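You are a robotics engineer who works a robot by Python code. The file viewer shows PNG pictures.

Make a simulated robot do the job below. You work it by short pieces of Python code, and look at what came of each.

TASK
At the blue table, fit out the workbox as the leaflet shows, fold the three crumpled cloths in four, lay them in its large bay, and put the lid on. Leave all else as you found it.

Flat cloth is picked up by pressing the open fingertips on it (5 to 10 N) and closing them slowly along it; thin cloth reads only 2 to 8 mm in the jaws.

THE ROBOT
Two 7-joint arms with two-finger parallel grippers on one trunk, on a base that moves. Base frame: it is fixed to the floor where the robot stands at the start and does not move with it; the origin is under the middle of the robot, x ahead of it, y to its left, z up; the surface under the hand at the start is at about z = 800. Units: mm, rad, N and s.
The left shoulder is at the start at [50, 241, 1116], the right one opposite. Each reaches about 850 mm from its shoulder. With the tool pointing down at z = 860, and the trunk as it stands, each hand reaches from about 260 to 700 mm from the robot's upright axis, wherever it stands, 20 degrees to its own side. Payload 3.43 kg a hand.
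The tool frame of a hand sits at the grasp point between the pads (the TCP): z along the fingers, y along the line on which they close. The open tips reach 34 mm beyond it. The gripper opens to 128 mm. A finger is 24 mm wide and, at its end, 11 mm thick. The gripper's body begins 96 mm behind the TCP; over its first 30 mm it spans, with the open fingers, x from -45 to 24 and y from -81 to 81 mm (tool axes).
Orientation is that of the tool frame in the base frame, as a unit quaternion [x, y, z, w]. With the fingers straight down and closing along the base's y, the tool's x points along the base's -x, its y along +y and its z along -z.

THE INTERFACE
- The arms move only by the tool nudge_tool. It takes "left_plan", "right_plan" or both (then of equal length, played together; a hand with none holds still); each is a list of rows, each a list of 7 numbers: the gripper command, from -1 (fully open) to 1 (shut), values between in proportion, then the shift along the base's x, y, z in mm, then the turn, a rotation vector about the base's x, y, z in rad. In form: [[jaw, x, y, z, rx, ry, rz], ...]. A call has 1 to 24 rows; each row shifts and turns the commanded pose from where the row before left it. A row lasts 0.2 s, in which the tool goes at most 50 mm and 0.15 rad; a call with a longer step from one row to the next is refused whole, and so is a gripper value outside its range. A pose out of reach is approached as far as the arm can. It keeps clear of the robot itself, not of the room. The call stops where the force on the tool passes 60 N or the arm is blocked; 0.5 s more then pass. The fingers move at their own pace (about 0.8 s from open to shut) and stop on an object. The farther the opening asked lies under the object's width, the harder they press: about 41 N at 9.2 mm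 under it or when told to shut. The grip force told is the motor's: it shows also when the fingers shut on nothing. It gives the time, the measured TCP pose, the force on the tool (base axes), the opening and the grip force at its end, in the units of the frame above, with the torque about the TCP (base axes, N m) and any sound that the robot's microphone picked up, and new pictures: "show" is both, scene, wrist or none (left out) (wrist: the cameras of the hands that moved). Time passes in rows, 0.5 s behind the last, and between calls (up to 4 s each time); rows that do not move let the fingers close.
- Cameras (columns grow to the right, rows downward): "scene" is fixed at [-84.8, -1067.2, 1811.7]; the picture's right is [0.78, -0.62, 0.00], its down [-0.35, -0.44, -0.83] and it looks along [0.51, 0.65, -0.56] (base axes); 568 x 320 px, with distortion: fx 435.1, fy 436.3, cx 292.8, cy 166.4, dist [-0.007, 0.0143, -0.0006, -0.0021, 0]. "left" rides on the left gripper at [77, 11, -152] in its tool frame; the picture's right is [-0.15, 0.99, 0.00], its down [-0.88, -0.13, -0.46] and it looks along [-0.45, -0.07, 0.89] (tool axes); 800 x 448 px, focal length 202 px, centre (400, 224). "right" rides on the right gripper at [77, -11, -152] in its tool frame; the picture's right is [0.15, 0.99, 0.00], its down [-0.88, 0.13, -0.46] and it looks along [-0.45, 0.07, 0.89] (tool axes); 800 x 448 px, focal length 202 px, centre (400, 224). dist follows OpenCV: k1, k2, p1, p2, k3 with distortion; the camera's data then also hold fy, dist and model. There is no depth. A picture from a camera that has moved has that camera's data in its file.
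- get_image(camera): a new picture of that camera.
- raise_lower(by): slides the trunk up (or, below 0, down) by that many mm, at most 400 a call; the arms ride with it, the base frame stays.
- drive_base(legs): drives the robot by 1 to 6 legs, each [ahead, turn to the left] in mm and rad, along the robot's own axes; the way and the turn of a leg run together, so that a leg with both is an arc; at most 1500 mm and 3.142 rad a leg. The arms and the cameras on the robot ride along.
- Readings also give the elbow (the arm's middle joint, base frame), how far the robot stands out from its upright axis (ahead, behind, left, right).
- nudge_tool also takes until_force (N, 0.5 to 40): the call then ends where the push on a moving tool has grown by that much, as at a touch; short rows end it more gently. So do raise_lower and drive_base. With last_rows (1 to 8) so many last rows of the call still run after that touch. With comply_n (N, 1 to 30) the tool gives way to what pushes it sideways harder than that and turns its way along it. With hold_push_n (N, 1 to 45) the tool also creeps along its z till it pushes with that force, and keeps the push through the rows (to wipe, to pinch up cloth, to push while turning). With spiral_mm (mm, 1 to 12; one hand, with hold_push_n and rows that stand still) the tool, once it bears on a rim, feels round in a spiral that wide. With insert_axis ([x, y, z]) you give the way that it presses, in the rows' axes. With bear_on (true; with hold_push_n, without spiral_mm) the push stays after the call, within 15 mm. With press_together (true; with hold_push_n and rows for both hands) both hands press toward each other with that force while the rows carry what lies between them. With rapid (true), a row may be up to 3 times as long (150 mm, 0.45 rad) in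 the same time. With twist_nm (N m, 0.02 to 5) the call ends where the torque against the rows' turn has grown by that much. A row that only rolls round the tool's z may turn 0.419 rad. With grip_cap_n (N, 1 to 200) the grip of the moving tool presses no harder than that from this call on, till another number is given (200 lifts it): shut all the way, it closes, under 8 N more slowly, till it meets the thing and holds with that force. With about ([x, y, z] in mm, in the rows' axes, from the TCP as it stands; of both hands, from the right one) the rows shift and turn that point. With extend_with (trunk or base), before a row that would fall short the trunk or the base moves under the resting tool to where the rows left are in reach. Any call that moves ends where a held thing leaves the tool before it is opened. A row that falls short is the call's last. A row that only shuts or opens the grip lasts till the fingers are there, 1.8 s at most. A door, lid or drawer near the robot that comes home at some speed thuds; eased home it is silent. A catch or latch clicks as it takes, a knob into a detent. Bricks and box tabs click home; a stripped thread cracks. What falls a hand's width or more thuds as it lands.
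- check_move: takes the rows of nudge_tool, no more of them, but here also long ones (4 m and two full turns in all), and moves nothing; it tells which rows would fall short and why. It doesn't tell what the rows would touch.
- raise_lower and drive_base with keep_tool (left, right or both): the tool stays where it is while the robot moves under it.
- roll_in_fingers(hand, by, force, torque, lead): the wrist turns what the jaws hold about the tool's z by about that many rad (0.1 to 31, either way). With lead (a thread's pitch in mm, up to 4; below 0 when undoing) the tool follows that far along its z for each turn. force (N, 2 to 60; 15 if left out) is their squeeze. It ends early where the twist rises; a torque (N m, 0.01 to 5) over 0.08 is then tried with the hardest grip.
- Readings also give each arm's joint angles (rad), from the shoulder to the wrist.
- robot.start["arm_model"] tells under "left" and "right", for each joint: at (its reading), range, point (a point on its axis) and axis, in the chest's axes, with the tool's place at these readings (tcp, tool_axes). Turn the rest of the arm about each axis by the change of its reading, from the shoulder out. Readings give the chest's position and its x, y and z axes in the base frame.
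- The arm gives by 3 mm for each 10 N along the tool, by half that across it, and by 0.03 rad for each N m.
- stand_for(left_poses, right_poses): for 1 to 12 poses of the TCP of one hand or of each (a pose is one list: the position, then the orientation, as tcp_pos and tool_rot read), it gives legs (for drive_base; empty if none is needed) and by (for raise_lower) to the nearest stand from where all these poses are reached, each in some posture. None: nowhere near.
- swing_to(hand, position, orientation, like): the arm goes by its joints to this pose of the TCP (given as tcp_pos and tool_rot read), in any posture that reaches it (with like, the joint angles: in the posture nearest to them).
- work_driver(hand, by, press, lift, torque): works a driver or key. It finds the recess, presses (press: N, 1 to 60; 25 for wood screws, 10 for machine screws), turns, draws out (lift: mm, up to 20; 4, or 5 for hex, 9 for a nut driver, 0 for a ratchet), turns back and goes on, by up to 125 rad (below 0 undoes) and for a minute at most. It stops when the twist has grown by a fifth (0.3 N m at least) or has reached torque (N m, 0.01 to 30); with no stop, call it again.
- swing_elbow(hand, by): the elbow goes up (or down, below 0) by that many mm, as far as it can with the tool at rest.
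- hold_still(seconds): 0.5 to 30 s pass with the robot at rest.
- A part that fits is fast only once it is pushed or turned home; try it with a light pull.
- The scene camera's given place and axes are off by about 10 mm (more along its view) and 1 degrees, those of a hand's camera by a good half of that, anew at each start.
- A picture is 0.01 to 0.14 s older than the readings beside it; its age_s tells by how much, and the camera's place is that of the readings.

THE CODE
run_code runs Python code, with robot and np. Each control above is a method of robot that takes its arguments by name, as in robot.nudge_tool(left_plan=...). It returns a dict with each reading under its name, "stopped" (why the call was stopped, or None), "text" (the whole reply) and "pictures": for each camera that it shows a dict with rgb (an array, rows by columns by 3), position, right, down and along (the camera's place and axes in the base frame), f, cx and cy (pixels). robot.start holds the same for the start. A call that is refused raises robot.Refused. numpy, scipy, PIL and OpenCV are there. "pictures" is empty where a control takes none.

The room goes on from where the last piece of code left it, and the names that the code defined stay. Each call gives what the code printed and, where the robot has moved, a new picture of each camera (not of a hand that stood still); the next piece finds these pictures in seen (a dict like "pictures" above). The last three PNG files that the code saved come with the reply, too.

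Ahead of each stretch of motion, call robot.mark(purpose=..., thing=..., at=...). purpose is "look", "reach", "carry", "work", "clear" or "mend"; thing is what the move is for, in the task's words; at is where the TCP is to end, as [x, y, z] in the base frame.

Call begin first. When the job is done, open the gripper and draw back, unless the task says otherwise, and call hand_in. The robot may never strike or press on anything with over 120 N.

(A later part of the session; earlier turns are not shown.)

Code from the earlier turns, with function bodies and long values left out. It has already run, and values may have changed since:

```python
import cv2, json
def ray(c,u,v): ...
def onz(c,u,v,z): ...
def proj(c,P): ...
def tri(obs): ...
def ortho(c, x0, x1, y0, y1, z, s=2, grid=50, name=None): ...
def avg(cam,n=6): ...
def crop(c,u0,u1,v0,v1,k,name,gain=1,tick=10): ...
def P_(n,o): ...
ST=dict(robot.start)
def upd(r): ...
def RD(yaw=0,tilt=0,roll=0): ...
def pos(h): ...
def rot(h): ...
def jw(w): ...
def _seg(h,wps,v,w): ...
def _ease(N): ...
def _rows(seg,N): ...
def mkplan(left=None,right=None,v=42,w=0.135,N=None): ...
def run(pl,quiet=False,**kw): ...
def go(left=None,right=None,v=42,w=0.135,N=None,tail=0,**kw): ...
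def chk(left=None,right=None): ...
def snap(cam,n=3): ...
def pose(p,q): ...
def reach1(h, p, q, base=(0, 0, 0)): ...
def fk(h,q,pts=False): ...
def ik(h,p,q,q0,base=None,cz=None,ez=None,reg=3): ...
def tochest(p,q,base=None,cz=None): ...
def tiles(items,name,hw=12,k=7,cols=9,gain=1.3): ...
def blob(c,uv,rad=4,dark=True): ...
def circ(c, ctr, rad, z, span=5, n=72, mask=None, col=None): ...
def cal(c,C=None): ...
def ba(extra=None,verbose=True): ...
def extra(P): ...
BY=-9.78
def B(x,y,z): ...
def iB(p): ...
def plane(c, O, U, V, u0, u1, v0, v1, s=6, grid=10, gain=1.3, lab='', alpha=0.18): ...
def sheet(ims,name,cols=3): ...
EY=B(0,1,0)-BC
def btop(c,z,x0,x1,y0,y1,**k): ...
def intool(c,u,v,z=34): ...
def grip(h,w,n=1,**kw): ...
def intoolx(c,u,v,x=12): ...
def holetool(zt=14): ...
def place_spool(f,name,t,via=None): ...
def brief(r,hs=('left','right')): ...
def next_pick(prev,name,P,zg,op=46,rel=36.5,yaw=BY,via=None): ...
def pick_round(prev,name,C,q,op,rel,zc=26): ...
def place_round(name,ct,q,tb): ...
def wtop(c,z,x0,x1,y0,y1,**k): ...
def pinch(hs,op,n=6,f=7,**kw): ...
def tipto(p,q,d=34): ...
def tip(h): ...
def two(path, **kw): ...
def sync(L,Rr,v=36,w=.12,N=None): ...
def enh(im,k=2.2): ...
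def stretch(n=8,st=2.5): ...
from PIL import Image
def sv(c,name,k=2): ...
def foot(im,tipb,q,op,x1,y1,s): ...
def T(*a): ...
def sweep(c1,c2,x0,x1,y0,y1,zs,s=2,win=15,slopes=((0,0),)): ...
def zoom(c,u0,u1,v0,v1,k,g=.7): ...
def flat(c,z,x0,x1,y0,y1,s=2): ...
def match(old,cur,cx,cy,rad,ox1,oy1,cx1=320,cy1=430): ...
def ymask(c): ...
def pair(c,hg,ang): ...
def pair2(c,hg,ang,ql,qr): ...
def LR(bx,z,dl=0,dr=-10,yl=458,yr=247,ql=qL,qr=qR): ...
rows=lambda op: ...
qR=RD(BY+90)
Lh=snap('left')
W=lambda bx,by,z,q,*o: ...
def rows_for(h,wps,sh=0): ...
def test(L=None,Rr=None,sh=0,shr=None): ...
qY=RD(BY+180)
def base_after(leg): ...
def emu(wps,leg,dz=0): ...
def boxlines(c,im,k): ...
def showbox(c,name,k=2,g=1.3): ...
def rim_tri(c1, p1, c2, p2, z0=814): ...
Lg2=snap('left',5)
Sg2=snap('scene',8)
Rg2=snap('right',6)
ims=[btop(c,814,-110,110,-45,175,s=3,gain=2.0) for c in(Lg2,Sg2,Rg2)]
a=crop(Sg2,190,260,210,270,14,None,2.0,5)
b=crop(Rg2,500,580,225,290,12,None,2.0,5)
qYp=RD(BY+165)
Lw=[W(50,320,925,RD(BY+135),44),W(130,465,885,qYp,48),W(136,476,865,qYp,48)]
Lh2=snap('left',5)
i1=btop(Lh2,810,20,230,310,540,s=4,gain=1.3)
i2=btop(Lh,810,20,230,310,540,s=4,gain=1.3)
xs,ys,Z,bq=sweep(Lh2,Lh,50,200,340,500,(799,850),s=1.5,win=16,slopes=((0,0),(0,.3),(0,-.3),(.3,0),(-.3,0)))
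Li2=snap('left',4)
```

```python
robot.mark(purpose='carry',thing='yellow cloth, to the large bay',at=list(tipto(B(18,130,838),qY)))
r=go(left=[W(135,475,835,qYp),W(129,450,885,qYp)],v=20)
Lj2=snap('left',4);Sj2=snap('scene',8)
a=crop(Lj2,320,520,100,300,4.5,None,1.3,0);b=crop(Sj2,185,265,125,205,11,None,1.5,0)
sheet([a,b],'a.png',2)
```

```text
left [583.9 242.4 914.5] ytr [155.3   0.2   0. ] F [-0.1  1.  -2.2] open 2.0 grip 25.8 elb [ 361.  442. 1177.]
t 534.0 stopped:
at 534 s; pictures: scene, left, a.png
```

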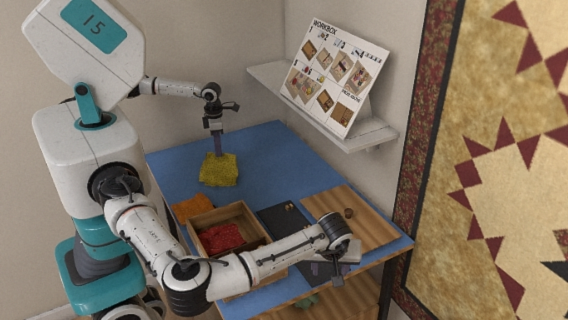

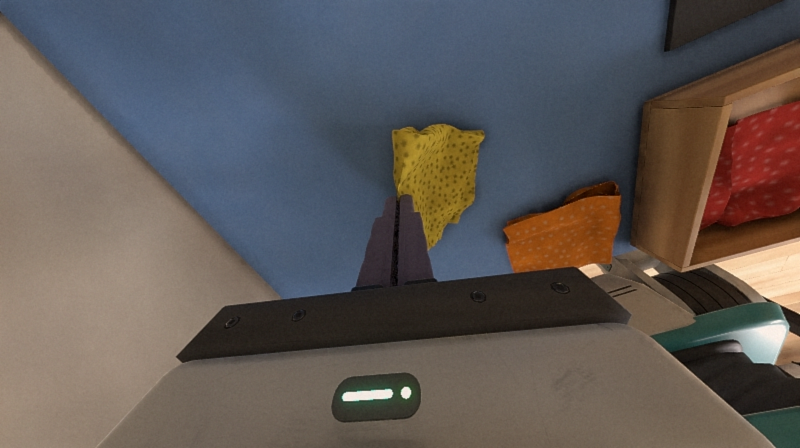

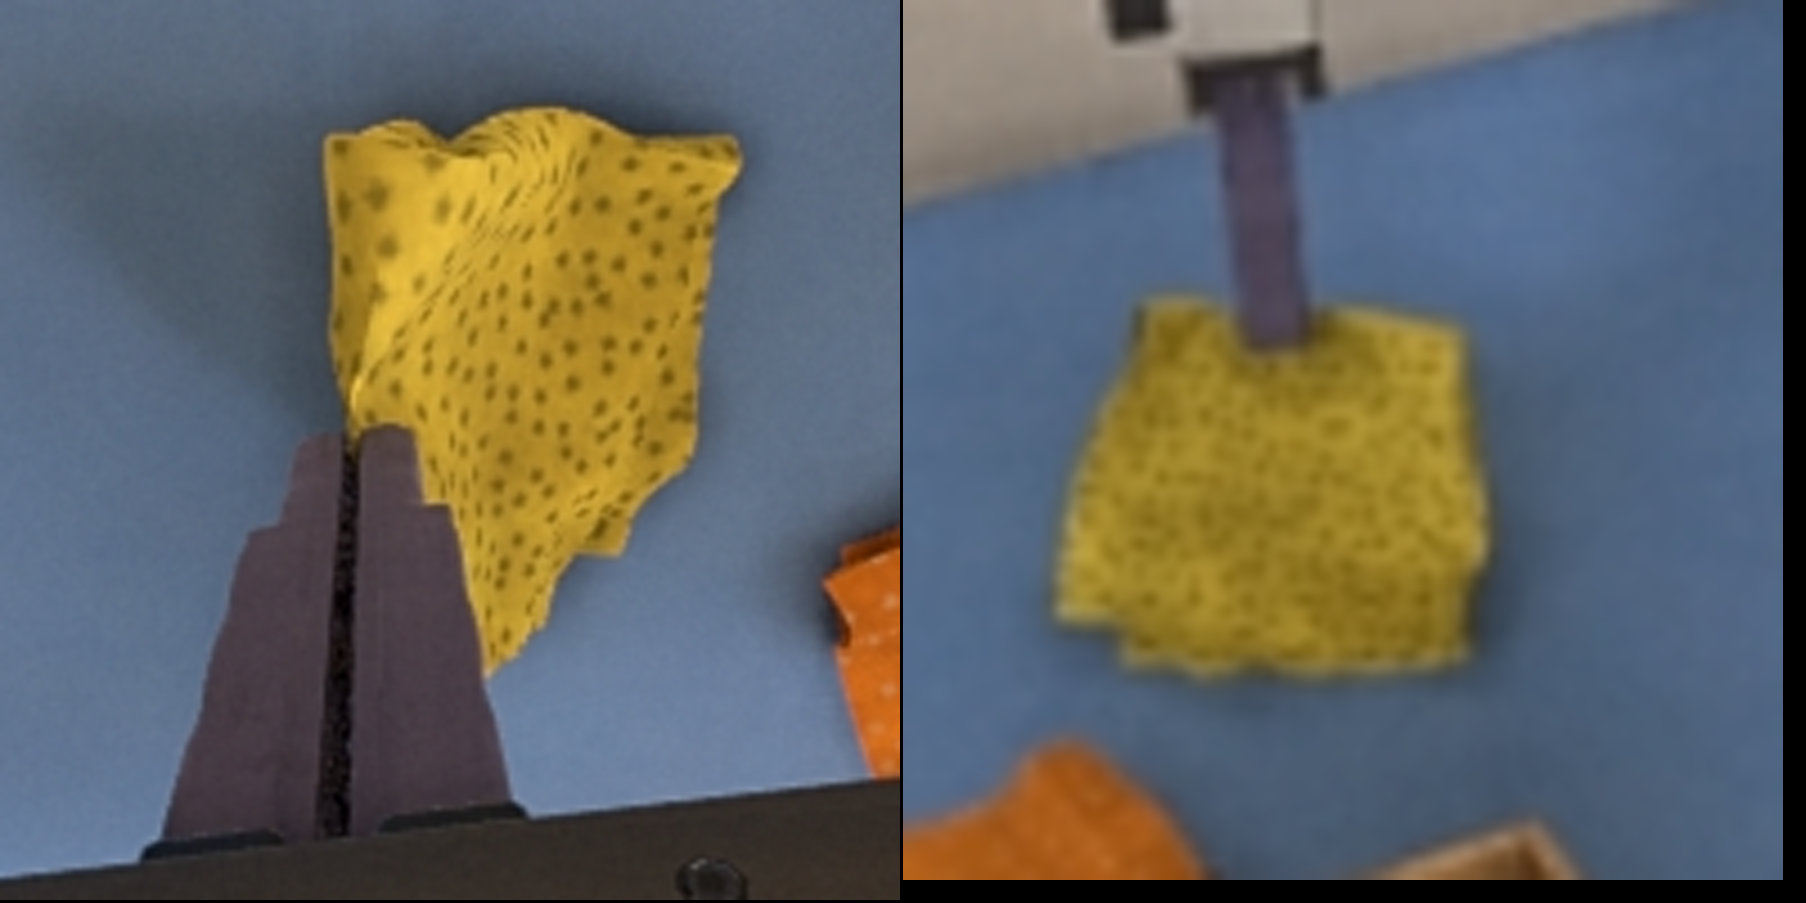

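```python
Lw=[W(124,430,945,qYp),W(95,330,1000,RD(BY+172)),W(45,160,1005,qY),W(22,40,1002,qY)]
print(test(Lw))
r=go(left=Lw[:2],v=24,quiet=True)
Lk2=snap('left',4);Sk2=snap('scene',8)
a=crop(Lk2,320,520,100,300,4.5,None,1.3,10);b=crop(Sk2,185,265,115,195,11,None,1.5,5)
sheet([a,b],'a.png',2)
print(iB(tip('left')),ST['left_opening'])
```

```text
every row is in reach
[  95.   329.8 1000.2] 2.0
at 538 s; pictures: scene, left, a.png
```

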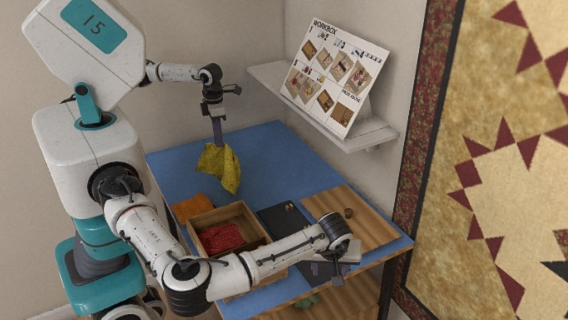

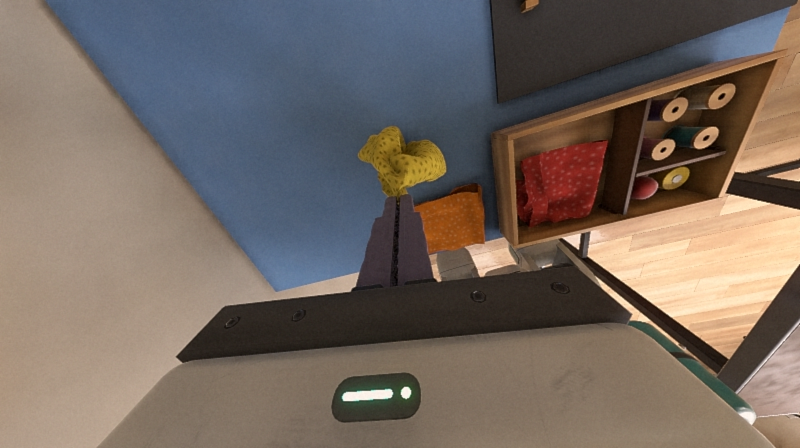

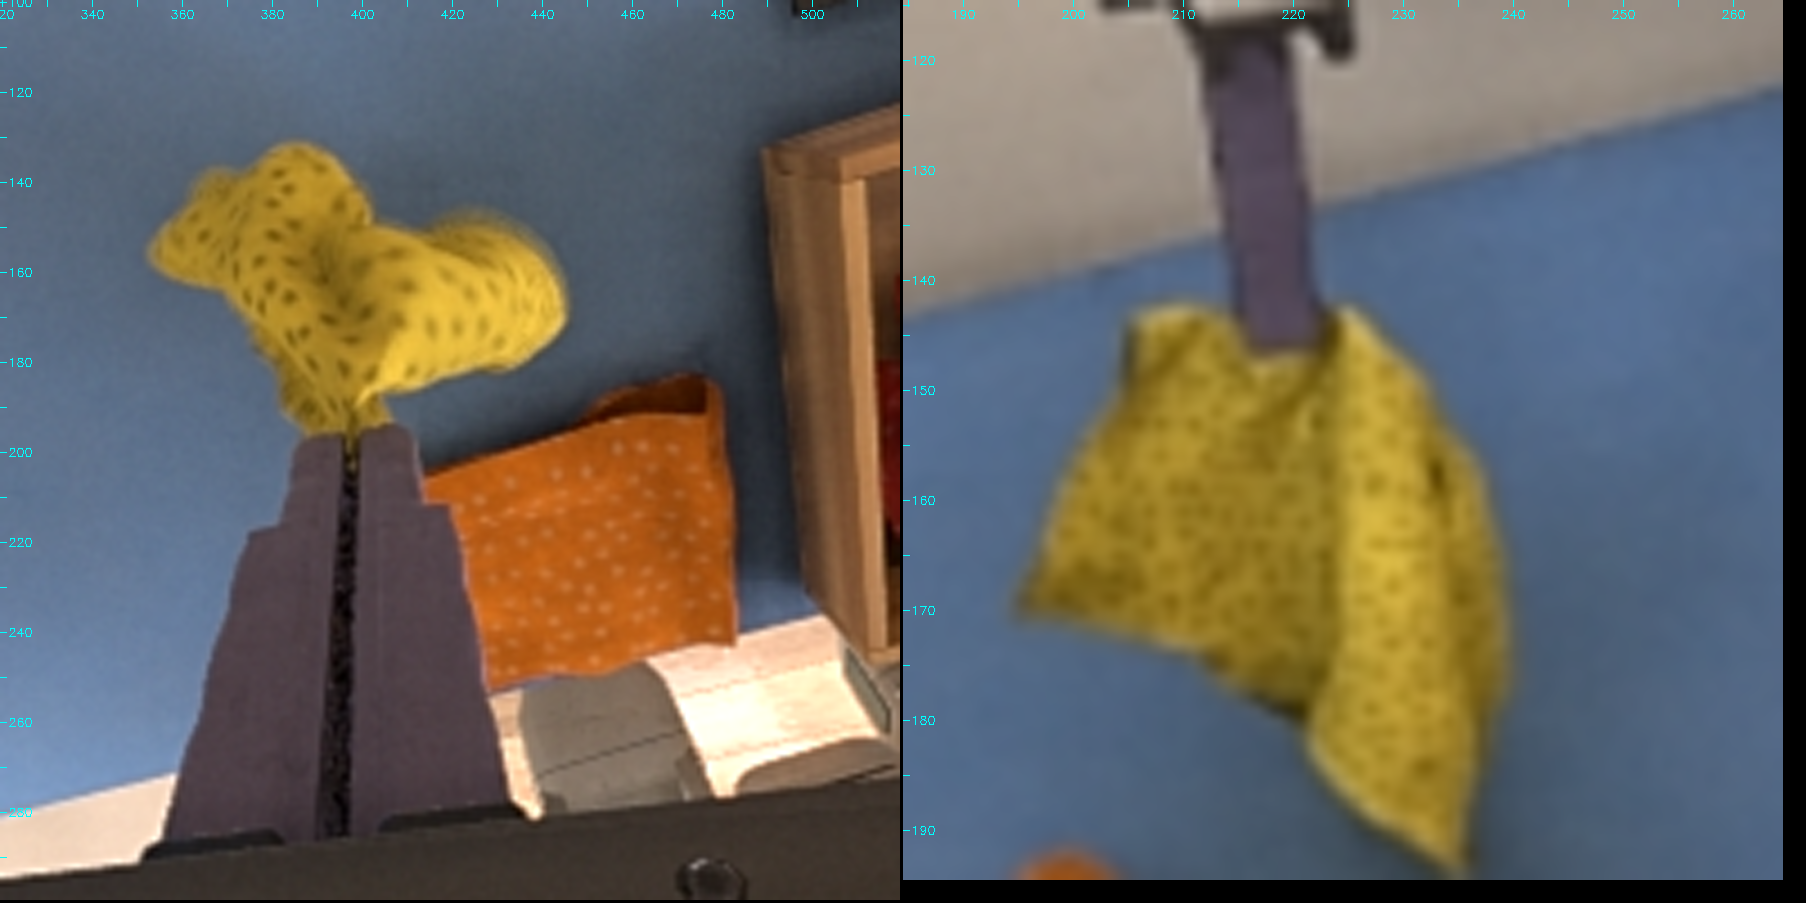

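```python
Lk2=snap('left',6);Sk2=snap('scene',10);Rk2=snap('right',6)
a=crop(Lk2,320,480,100,240,6,None,1.3,10);b=crop(Sk2,185,255,130,210,11,None,1.5,5)
sheet([a,b],'a.png',2)
crop(Rk2,440,600,250,320,7,'b.png',1.5,10)
print(ST['time'])
```

```text
536.5
at 539 s; pictures: a.png, b.png
```

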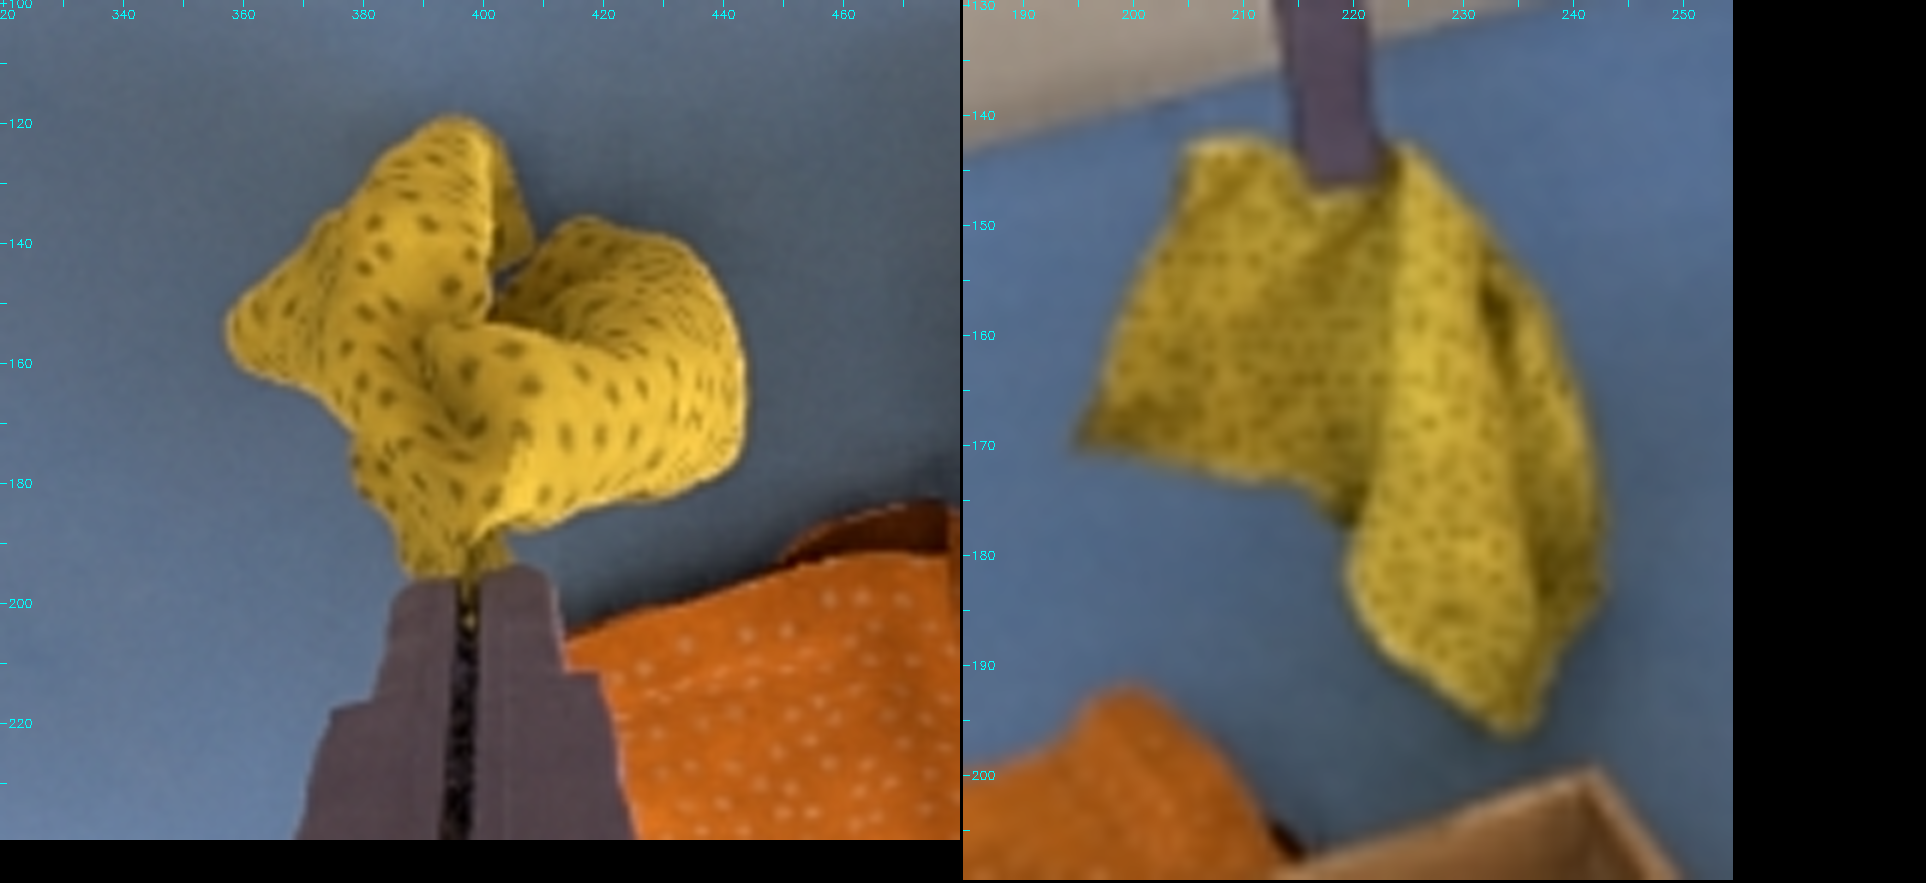

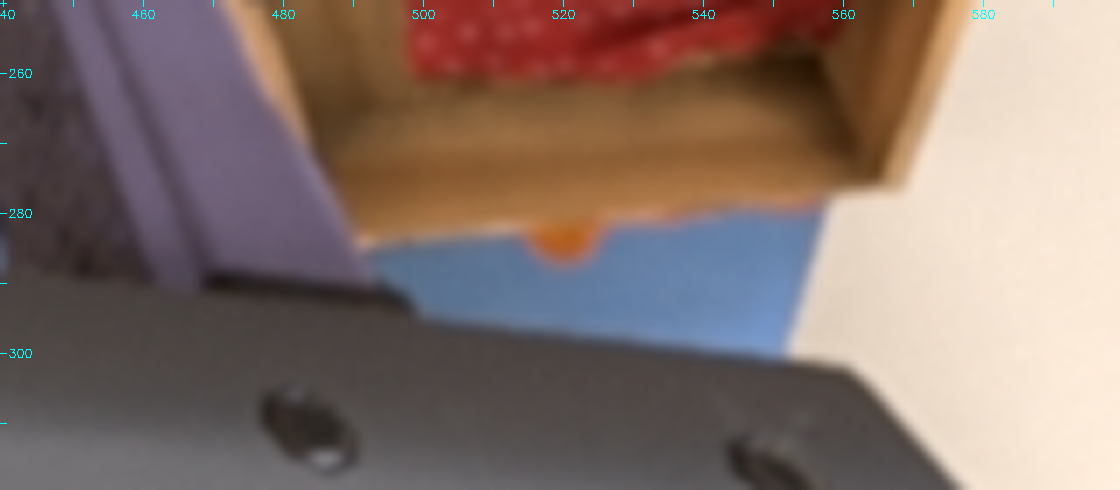

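```python
print(ST["left joints allow a turn about the tool's z of"],ST['left_joint angles'])
t0=tip('left');print(iB(t0))
# corner Y3 along the scene ray
cS=cal(Sk2);d=ray(cS,194.5,170);o=np.array(cS['position'])
for z in(880,890,900,910,920,930):
    P=o+d*(z-o[2])/d[2];l=rot('left').inv().apply(P-t0);print(z,(iB(P)-iB(t0)).round(),'tool',l.round(),np.linalg.norm(l).round(),proj(cal(Lk2),P).round())
P,res=T((Lk2,417,137),(Sk2,234,196));print(iB(P),res)
for yw in(190,200,215):
    print(yw,test([W(190,280,1040,RD(yw))])[:200])
```

```text
[3.84, -2.094] [1.632, 0.672, -1.454, 1.74, -1.492, 1.709, 0.848]
[  95.   329.8 1000.2]
880 [ -86.   68. -120.] tool [-95. -56. 120.] 163.0 [378. 235.]
890 [ -90.   54. -110.] tool [-96. -41. 110.] 152.0 [386. 237.]
900 [ -93.   39. -100.] tool [-98. -26. 100.] 142.0 [394. 240.]
910 [-97.  24. -90.] tool [-99. -11.  90.] 134.0 [403. 243.]
920 [-100.   10.  -80.] tool [-100.    4.   80.] 129.0 [413. 246.]
930 [-103.   -5.  -70.] tool [-102.   19.   70.] 125.0 [423. 249.]
[125.2 290.1 784.9] [array([-0.5,  5.1]), array([ 2.3, -0.1])]
190 every row is in reach
200 every row is in reach
215 every row is in reach
at 539 s; pictures: scene
```

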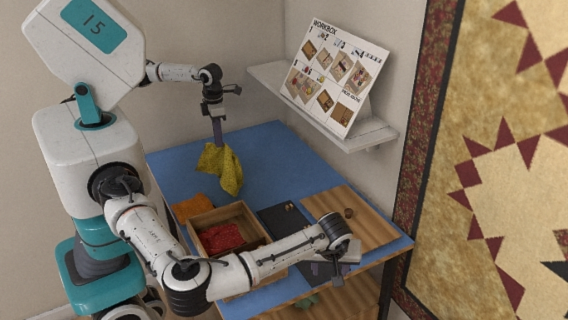

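```python
qF=RD(BY+268);qC=RD(BY+90,55)
Lw=[W(110,350,1035,RD(BY+200)),W(150,400,1045,qF)]
Rw=[(B(150,-80,1010),RD(BY+75,40),50),(B(150,215,1020),qC,44)]
print(test(Lw,Rw))
print(test(None,Rw+[(B(150,312,960),qC)]))
```

```text
every row is in reach
every row is in reach
at 539 s; pictures: scene
```

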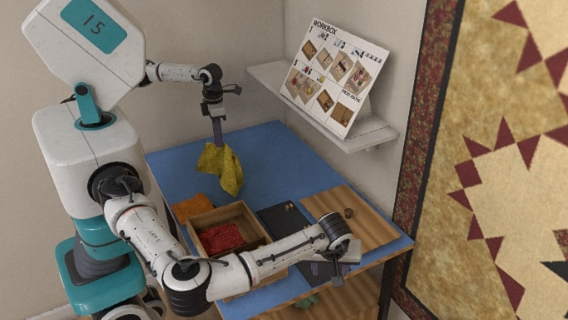

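```python
robot.mark(purpose='mend',thing='yellow cloth, take a corner with the right hand to refold it',at=list(B(150,312,960)))
r=go(left=Lw,right=Rw,v=34,w=.11)
```

```text
left [ 597.3  188.6 1078.9] ytr [-102.    -0.2   -0.4] F [-0.2  1.1 -1.6] open 2.0 grip 26.0 elb [ 392.  396. 1250.]
right [ 566.6    7.6 1020.5] ytr [80.4 55.   0.1] F [0.9 0.4 0.9] open 43.9 grip 0.1 elb [ 341. -413. 1160.]
t 542.9 stopped:
at 543 s; pictures: scene, right, left
```

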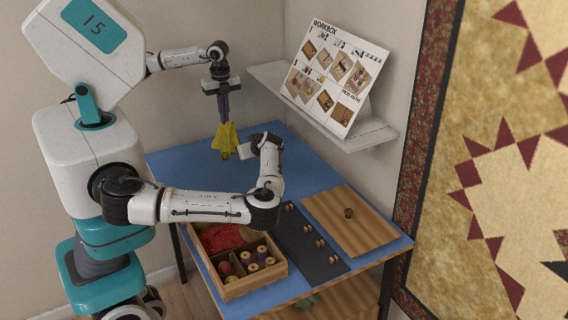

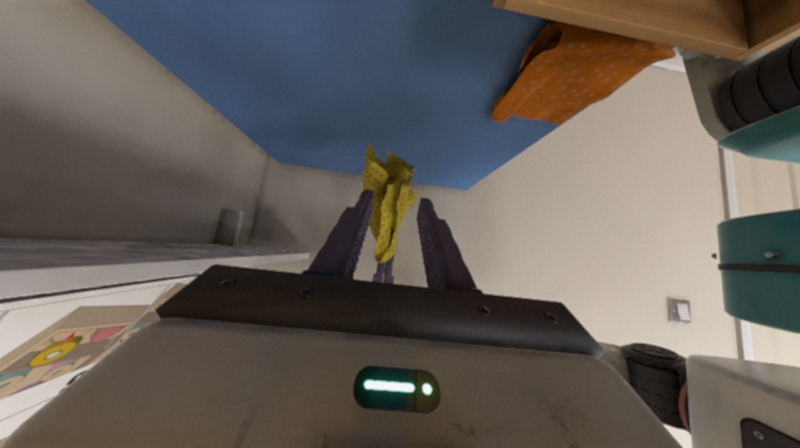

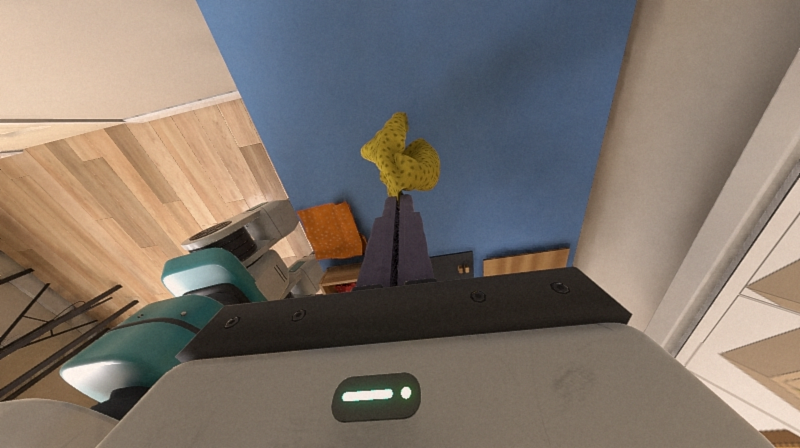

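```python
Lm=snap('left',5);Sm=snap('scene',10);Rm=snap('right',6)
a=crop(Rm,300,500,40,260,4.5,None,1.4,10);b=crop(Sm,190,260,100,190,11,None,1.5,5)
sheet([a,b],'a.png',2)
crop(Lm,320,500,100,300,5,'b.png',1.3,10)
```

```text
at 543 s; pictures: a.png, b.png
```

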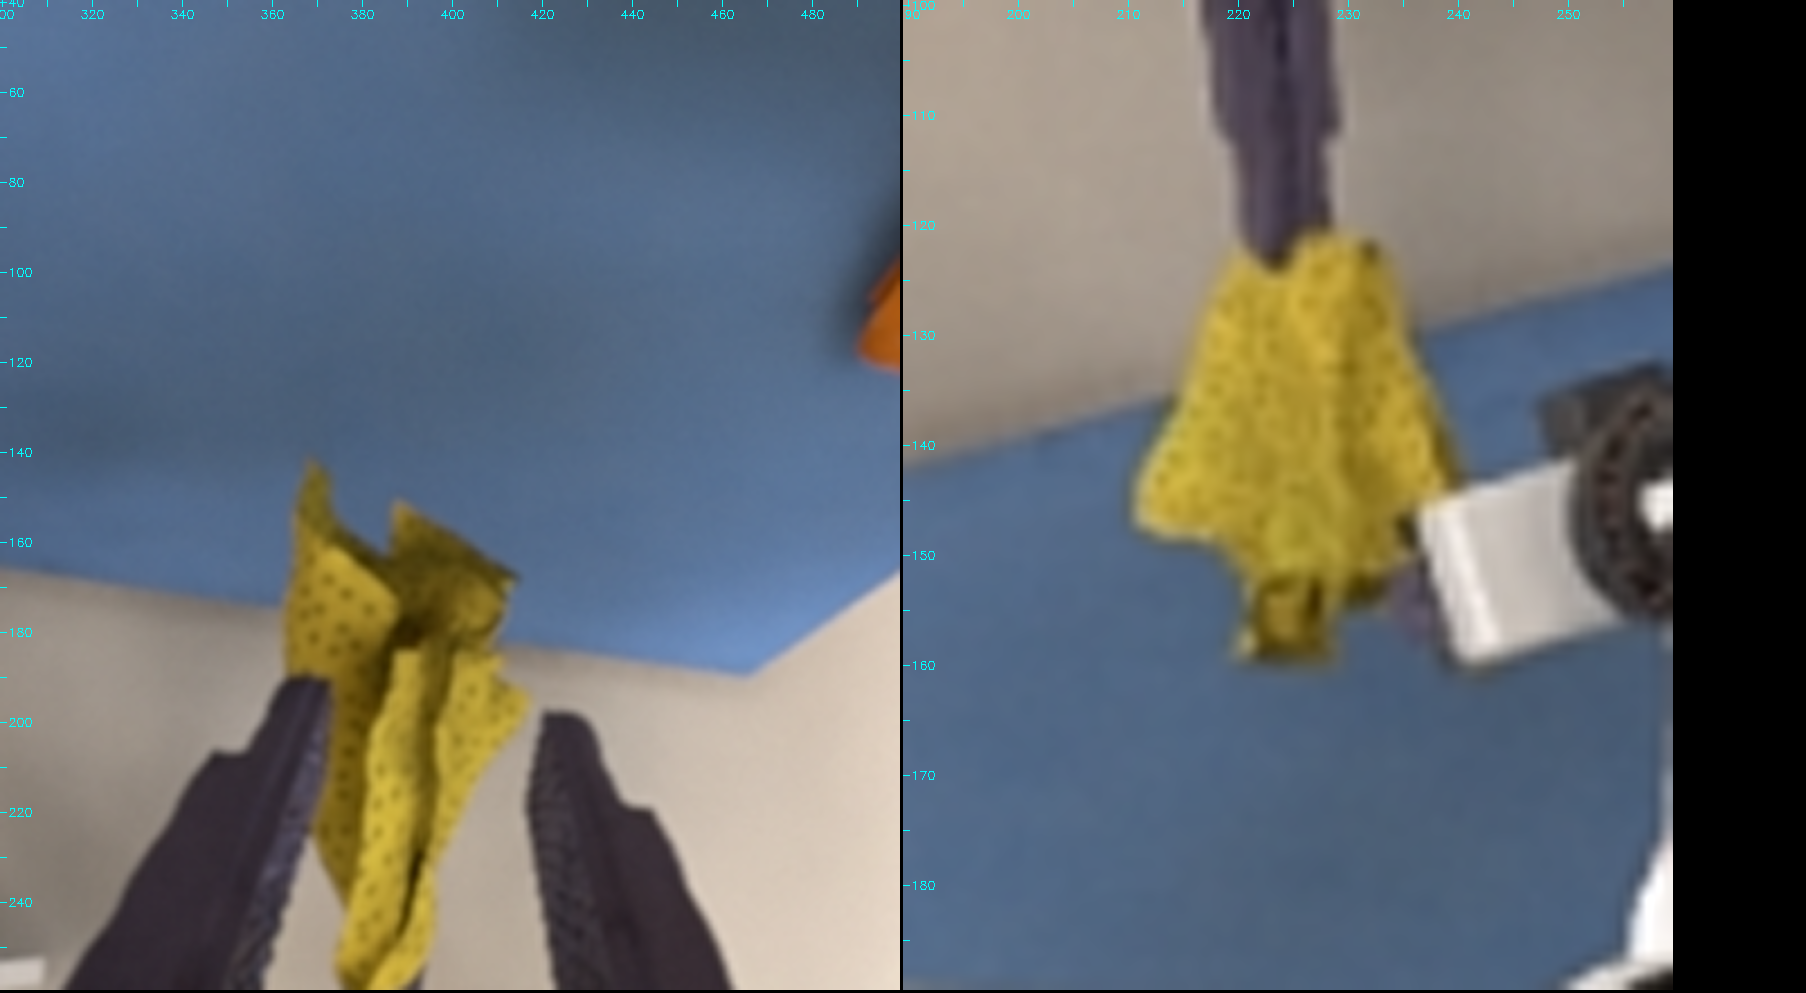

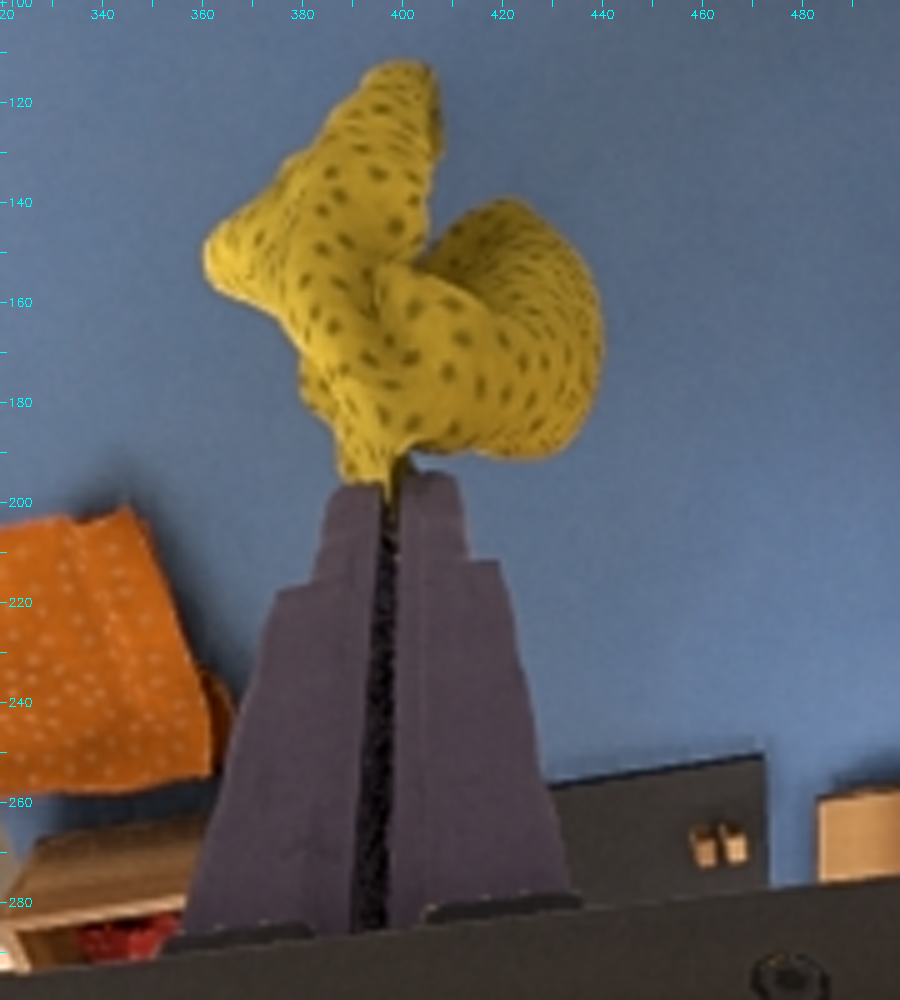

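```python
Rm=snap('right',16);Sm=snap('scene',20)
def enh(c,u0,u1,v0,v1,k,g=1.5,amt=1.2):
    d=dict(c);a=np.asarray(c['rgb'],np.float32);d['rgb']=a+amt*(a-cv2.GaussianBlur(a,(0,0),1.2));return crop(d,u0,u1,v0,v1,k,None,g,5)
a=enh(Rm,355,430,165,275,10,1.7);b=enh(Sm,205,245,115,165,22,1.4,.8)
sheet([a,b],'a.png',2)
```

```text
at 543 s; pictures: a.png
```

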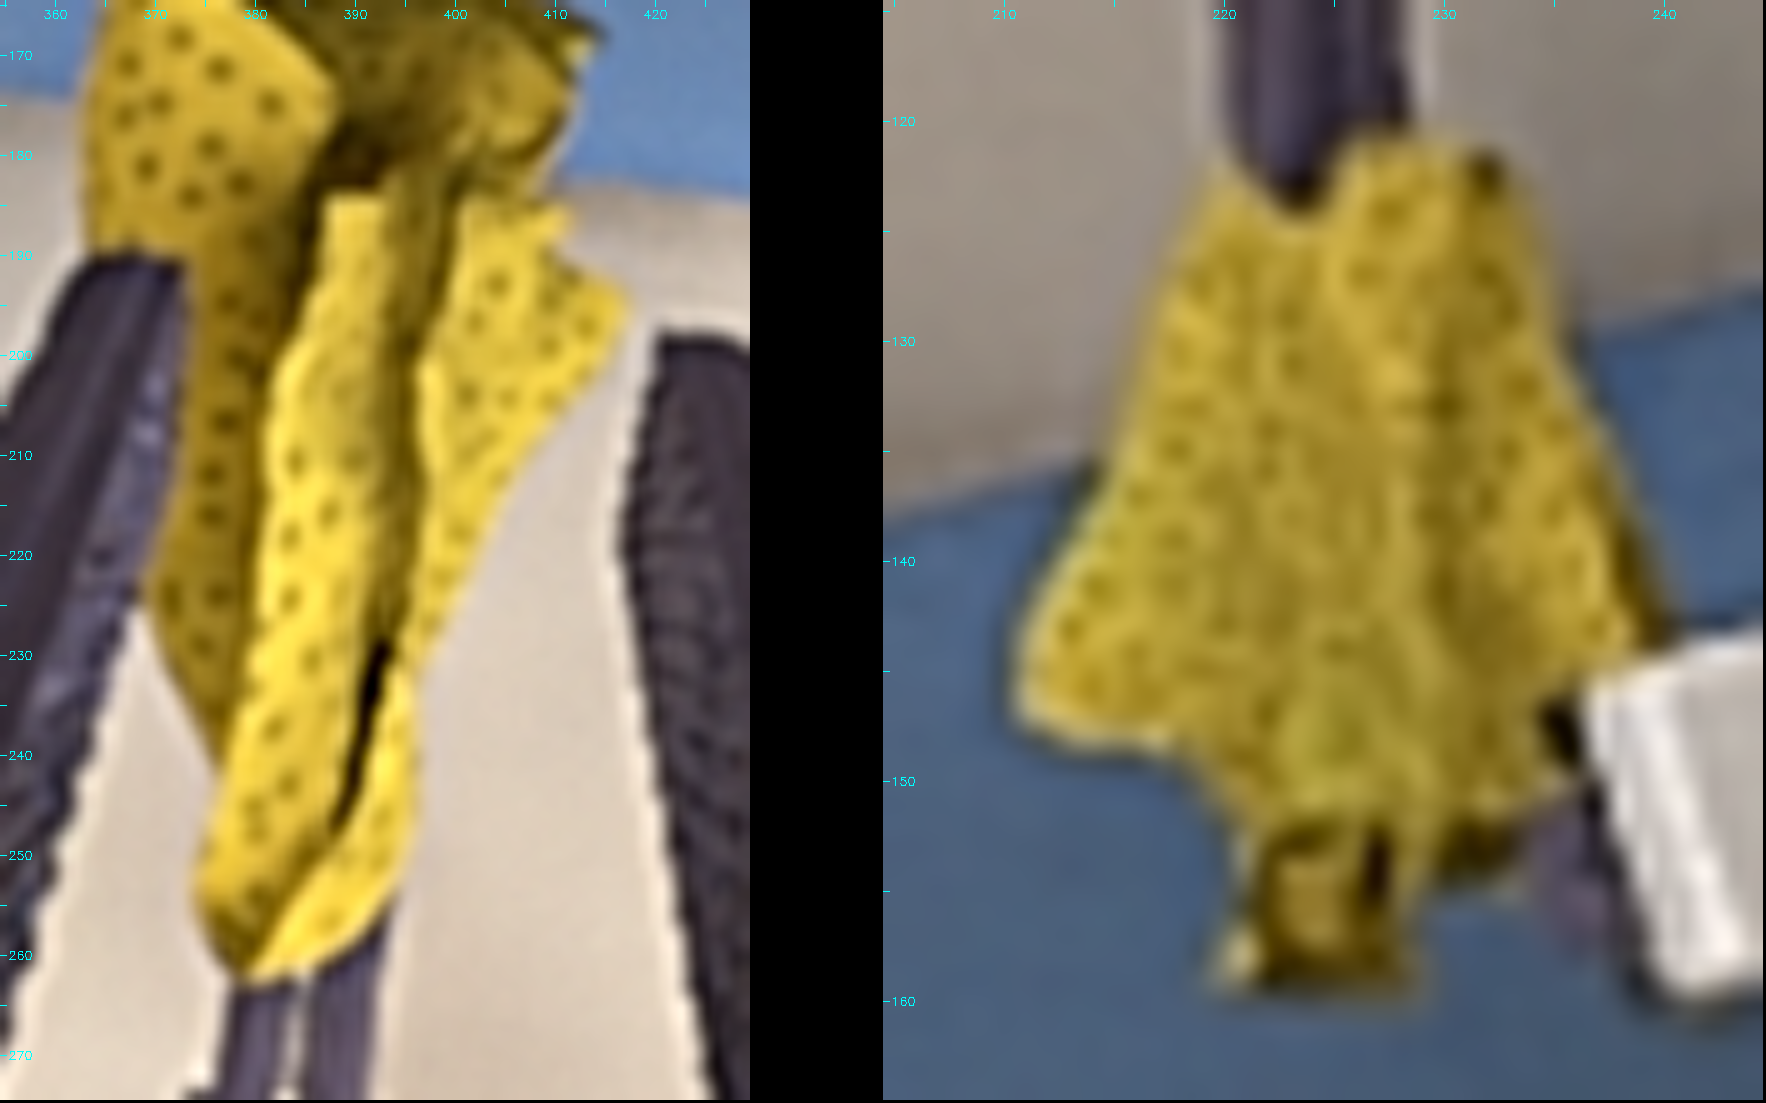

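```python
t0=iB(tip('left'));print('left tip',t0,'cam',iB(np.array(cal(Rm)['position'])))
def on_by(c,u,v,by):
    cc=cal(c);d=ray(cc,u,v);o=np.array(cc['position']);return iB(o+d*(by-iB(o)[1])/(d@EY))
for nm,uv in(('Y3',(392.5,184.5)),('Y4',(400.5,184.5)),('Y3 back',(387,184)),('Y4 back',(411,185)),('Y3 e200',(392,200)),('Y4 e200',(396.5,200)),('ridge end',(388,248)),('top',(379,262))):
    print(nm,[(on_by(Rm,*uv,by).round(1),proj(cal(Sm),B(*on_by(Rm,*uv,by))).round(1)) for by in(290,305,330)])
a=enh(Rm,350,430,130,200,13,2.2)
Image.fromarray(a).save('a.png')
```

```text
left tip [ 149.4  399.6 1044.9] cam [ 157.5   47.1 1045.4]
Y3 [(array([154.4, 290. , 965. ]), array([239.7, 154.2])), (array([154.2, 305. , 960. ]), array([238.2, 153.4])), (array([153.9, 330. , 951.7]), array([235.6, 152.2]))]
Y4 [(array([144.5, 290. , 963.5]), array([237.2, 155.3])), (array([143.7, 305. , 958.4]), array([235.5, 154.6])), (array([142.4, 330. , 950. ]), array([232.8, 153.4]))]
Y3 back [(array([161.2, 290. , 965.4]), array([241.5, 153.6])), (array([161.5, 305. , 960.4]), array([240. , 152.8])), (array([161.9, 330. , 952.2]), array([237.6, 151.5]))]
Y4 back [(array([131.3, 290. , 962.2]), array([233.9, 156.6])), (array([129.7, 305. , 957.1]), array([232. , 155.9])), (array([127. , 330. , 948.5]), array([228.9, 154.9]))]
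Y3 e200 [(array([152.6, 290. , 984.6]), array([238.8, 149.8])), (array([152.3, 305. , 980.9]), array([237.2, 148.7])), (array([151.8, 330. , 974.6]), array([234.6, 147. ]))]
Y4 e200 [(array([147.1, 290. , 983.9]), array([237.4, 150.4])), (array([146.4, 305. , 980.1]), array([235.7, 149.3])), (array([145.4, 330. , 973.7]), array([233. , 147.7]))]
ridge end [(array([ 150.1,  290. , 1043.5]), array([236.9, 135.7])), (array([ 149.6,  305. , 1043.4]), array([235.1, 133.9])), (array([ 148.9,  330. , 1043.2]), array([232.2, 130.9]))]
top [(array([ 158.6,  290. , 1061. ]), array([238.7, 130.8])), (array([ 158.6,  305. , 1062. ]), array([237. , 128.7])), (array([ 158.8,  330. , 1063.6]), array([234.3, 125.3]))]
at 543 s; pictures: a.png
```

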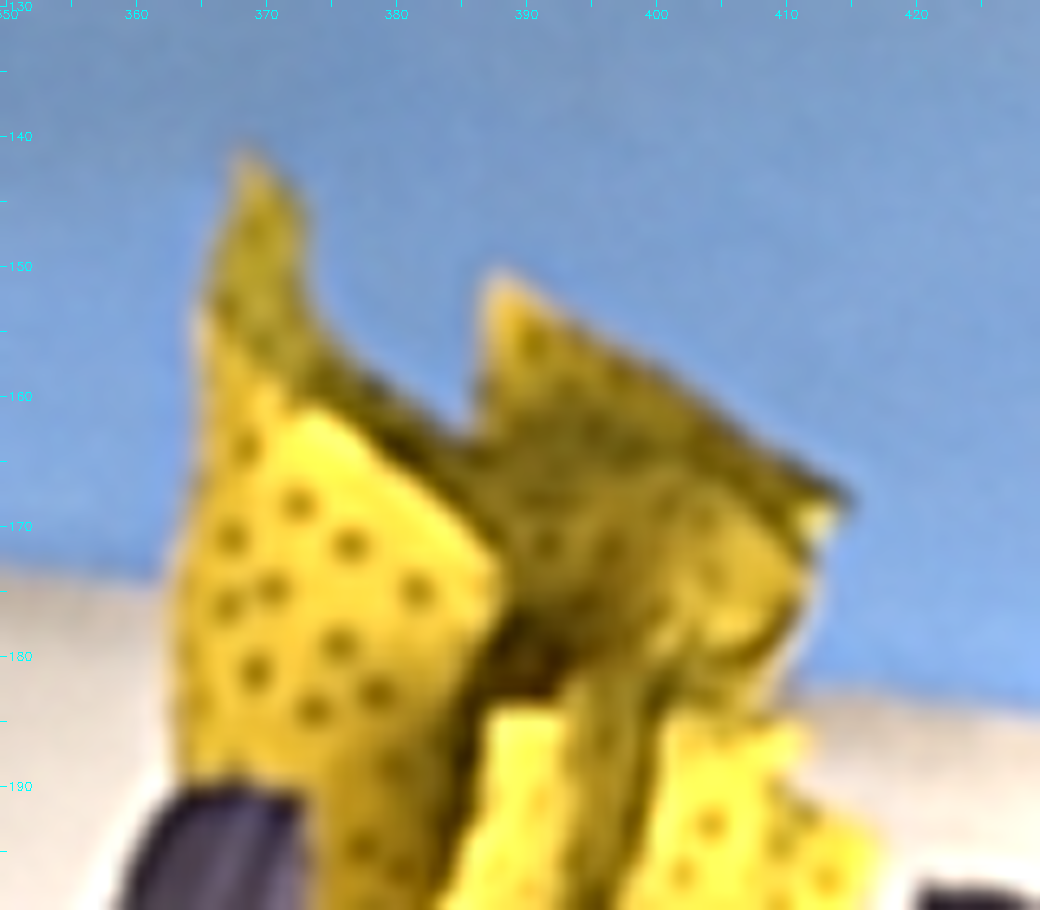

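```python
qC=RD(BY+90,82)
Lw=[W(150,400,1095,qF)]
Rw=[(B(150,232,992),qC,50)]
print(test(Lw,Rw))
r=go(left=Lw,right=Rw,v=16,w=.09)
```

```text
every row is in reach
left [ 597.7  189.4 1129.1] ytr [-101.8    0.2    0. ] F [ 1.   2.1 -3. ] open 2.0 grip 25.8 elb [ 388.  390. 1283.]
right [568.3  22.7 991.4] ytr [80.8 82.3 -0.7] F [ 1.  -0.5  0.9] open 49.8 grip 0.0 elb [ 293. -394. 1032.]
t 545.3 stopped:
at 545 s; pictures: scene, right, left
```

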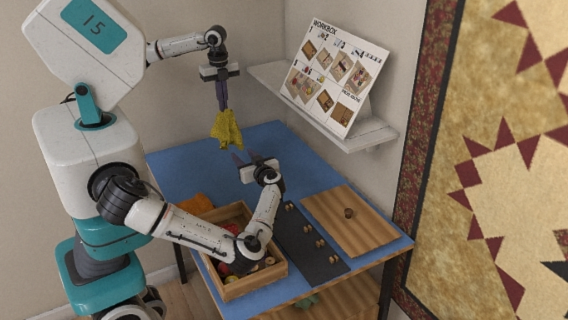

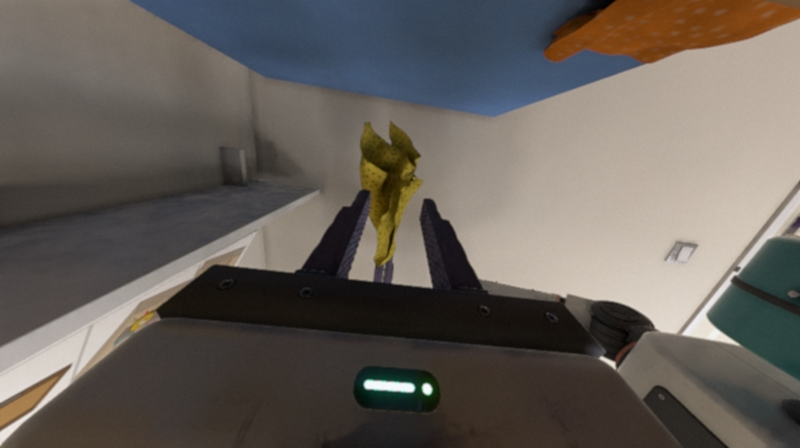

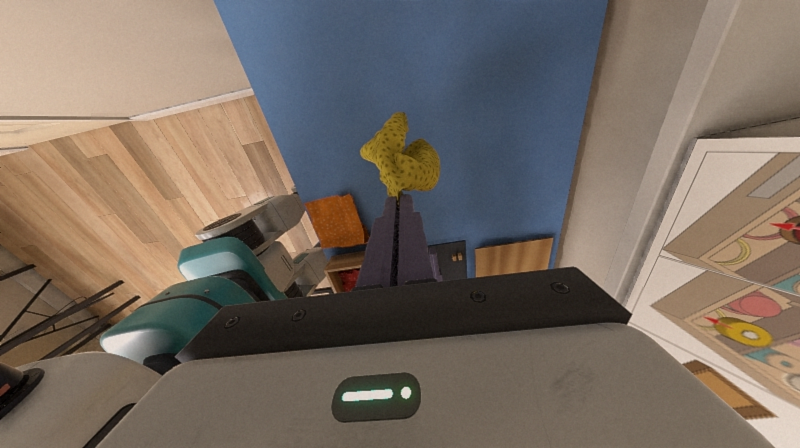

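```python
Rn=snap('right',12);Sn=snap('scene',12);Ln=snap('left',4)
a=enh(Rn,345,445,130,290,7,1.8);b=enh(Sn,205,260,100,165,16,1.4,.8)
sheet([a,b],'a.png',2)
```

```text
at 545 s; pictures: a.png
```

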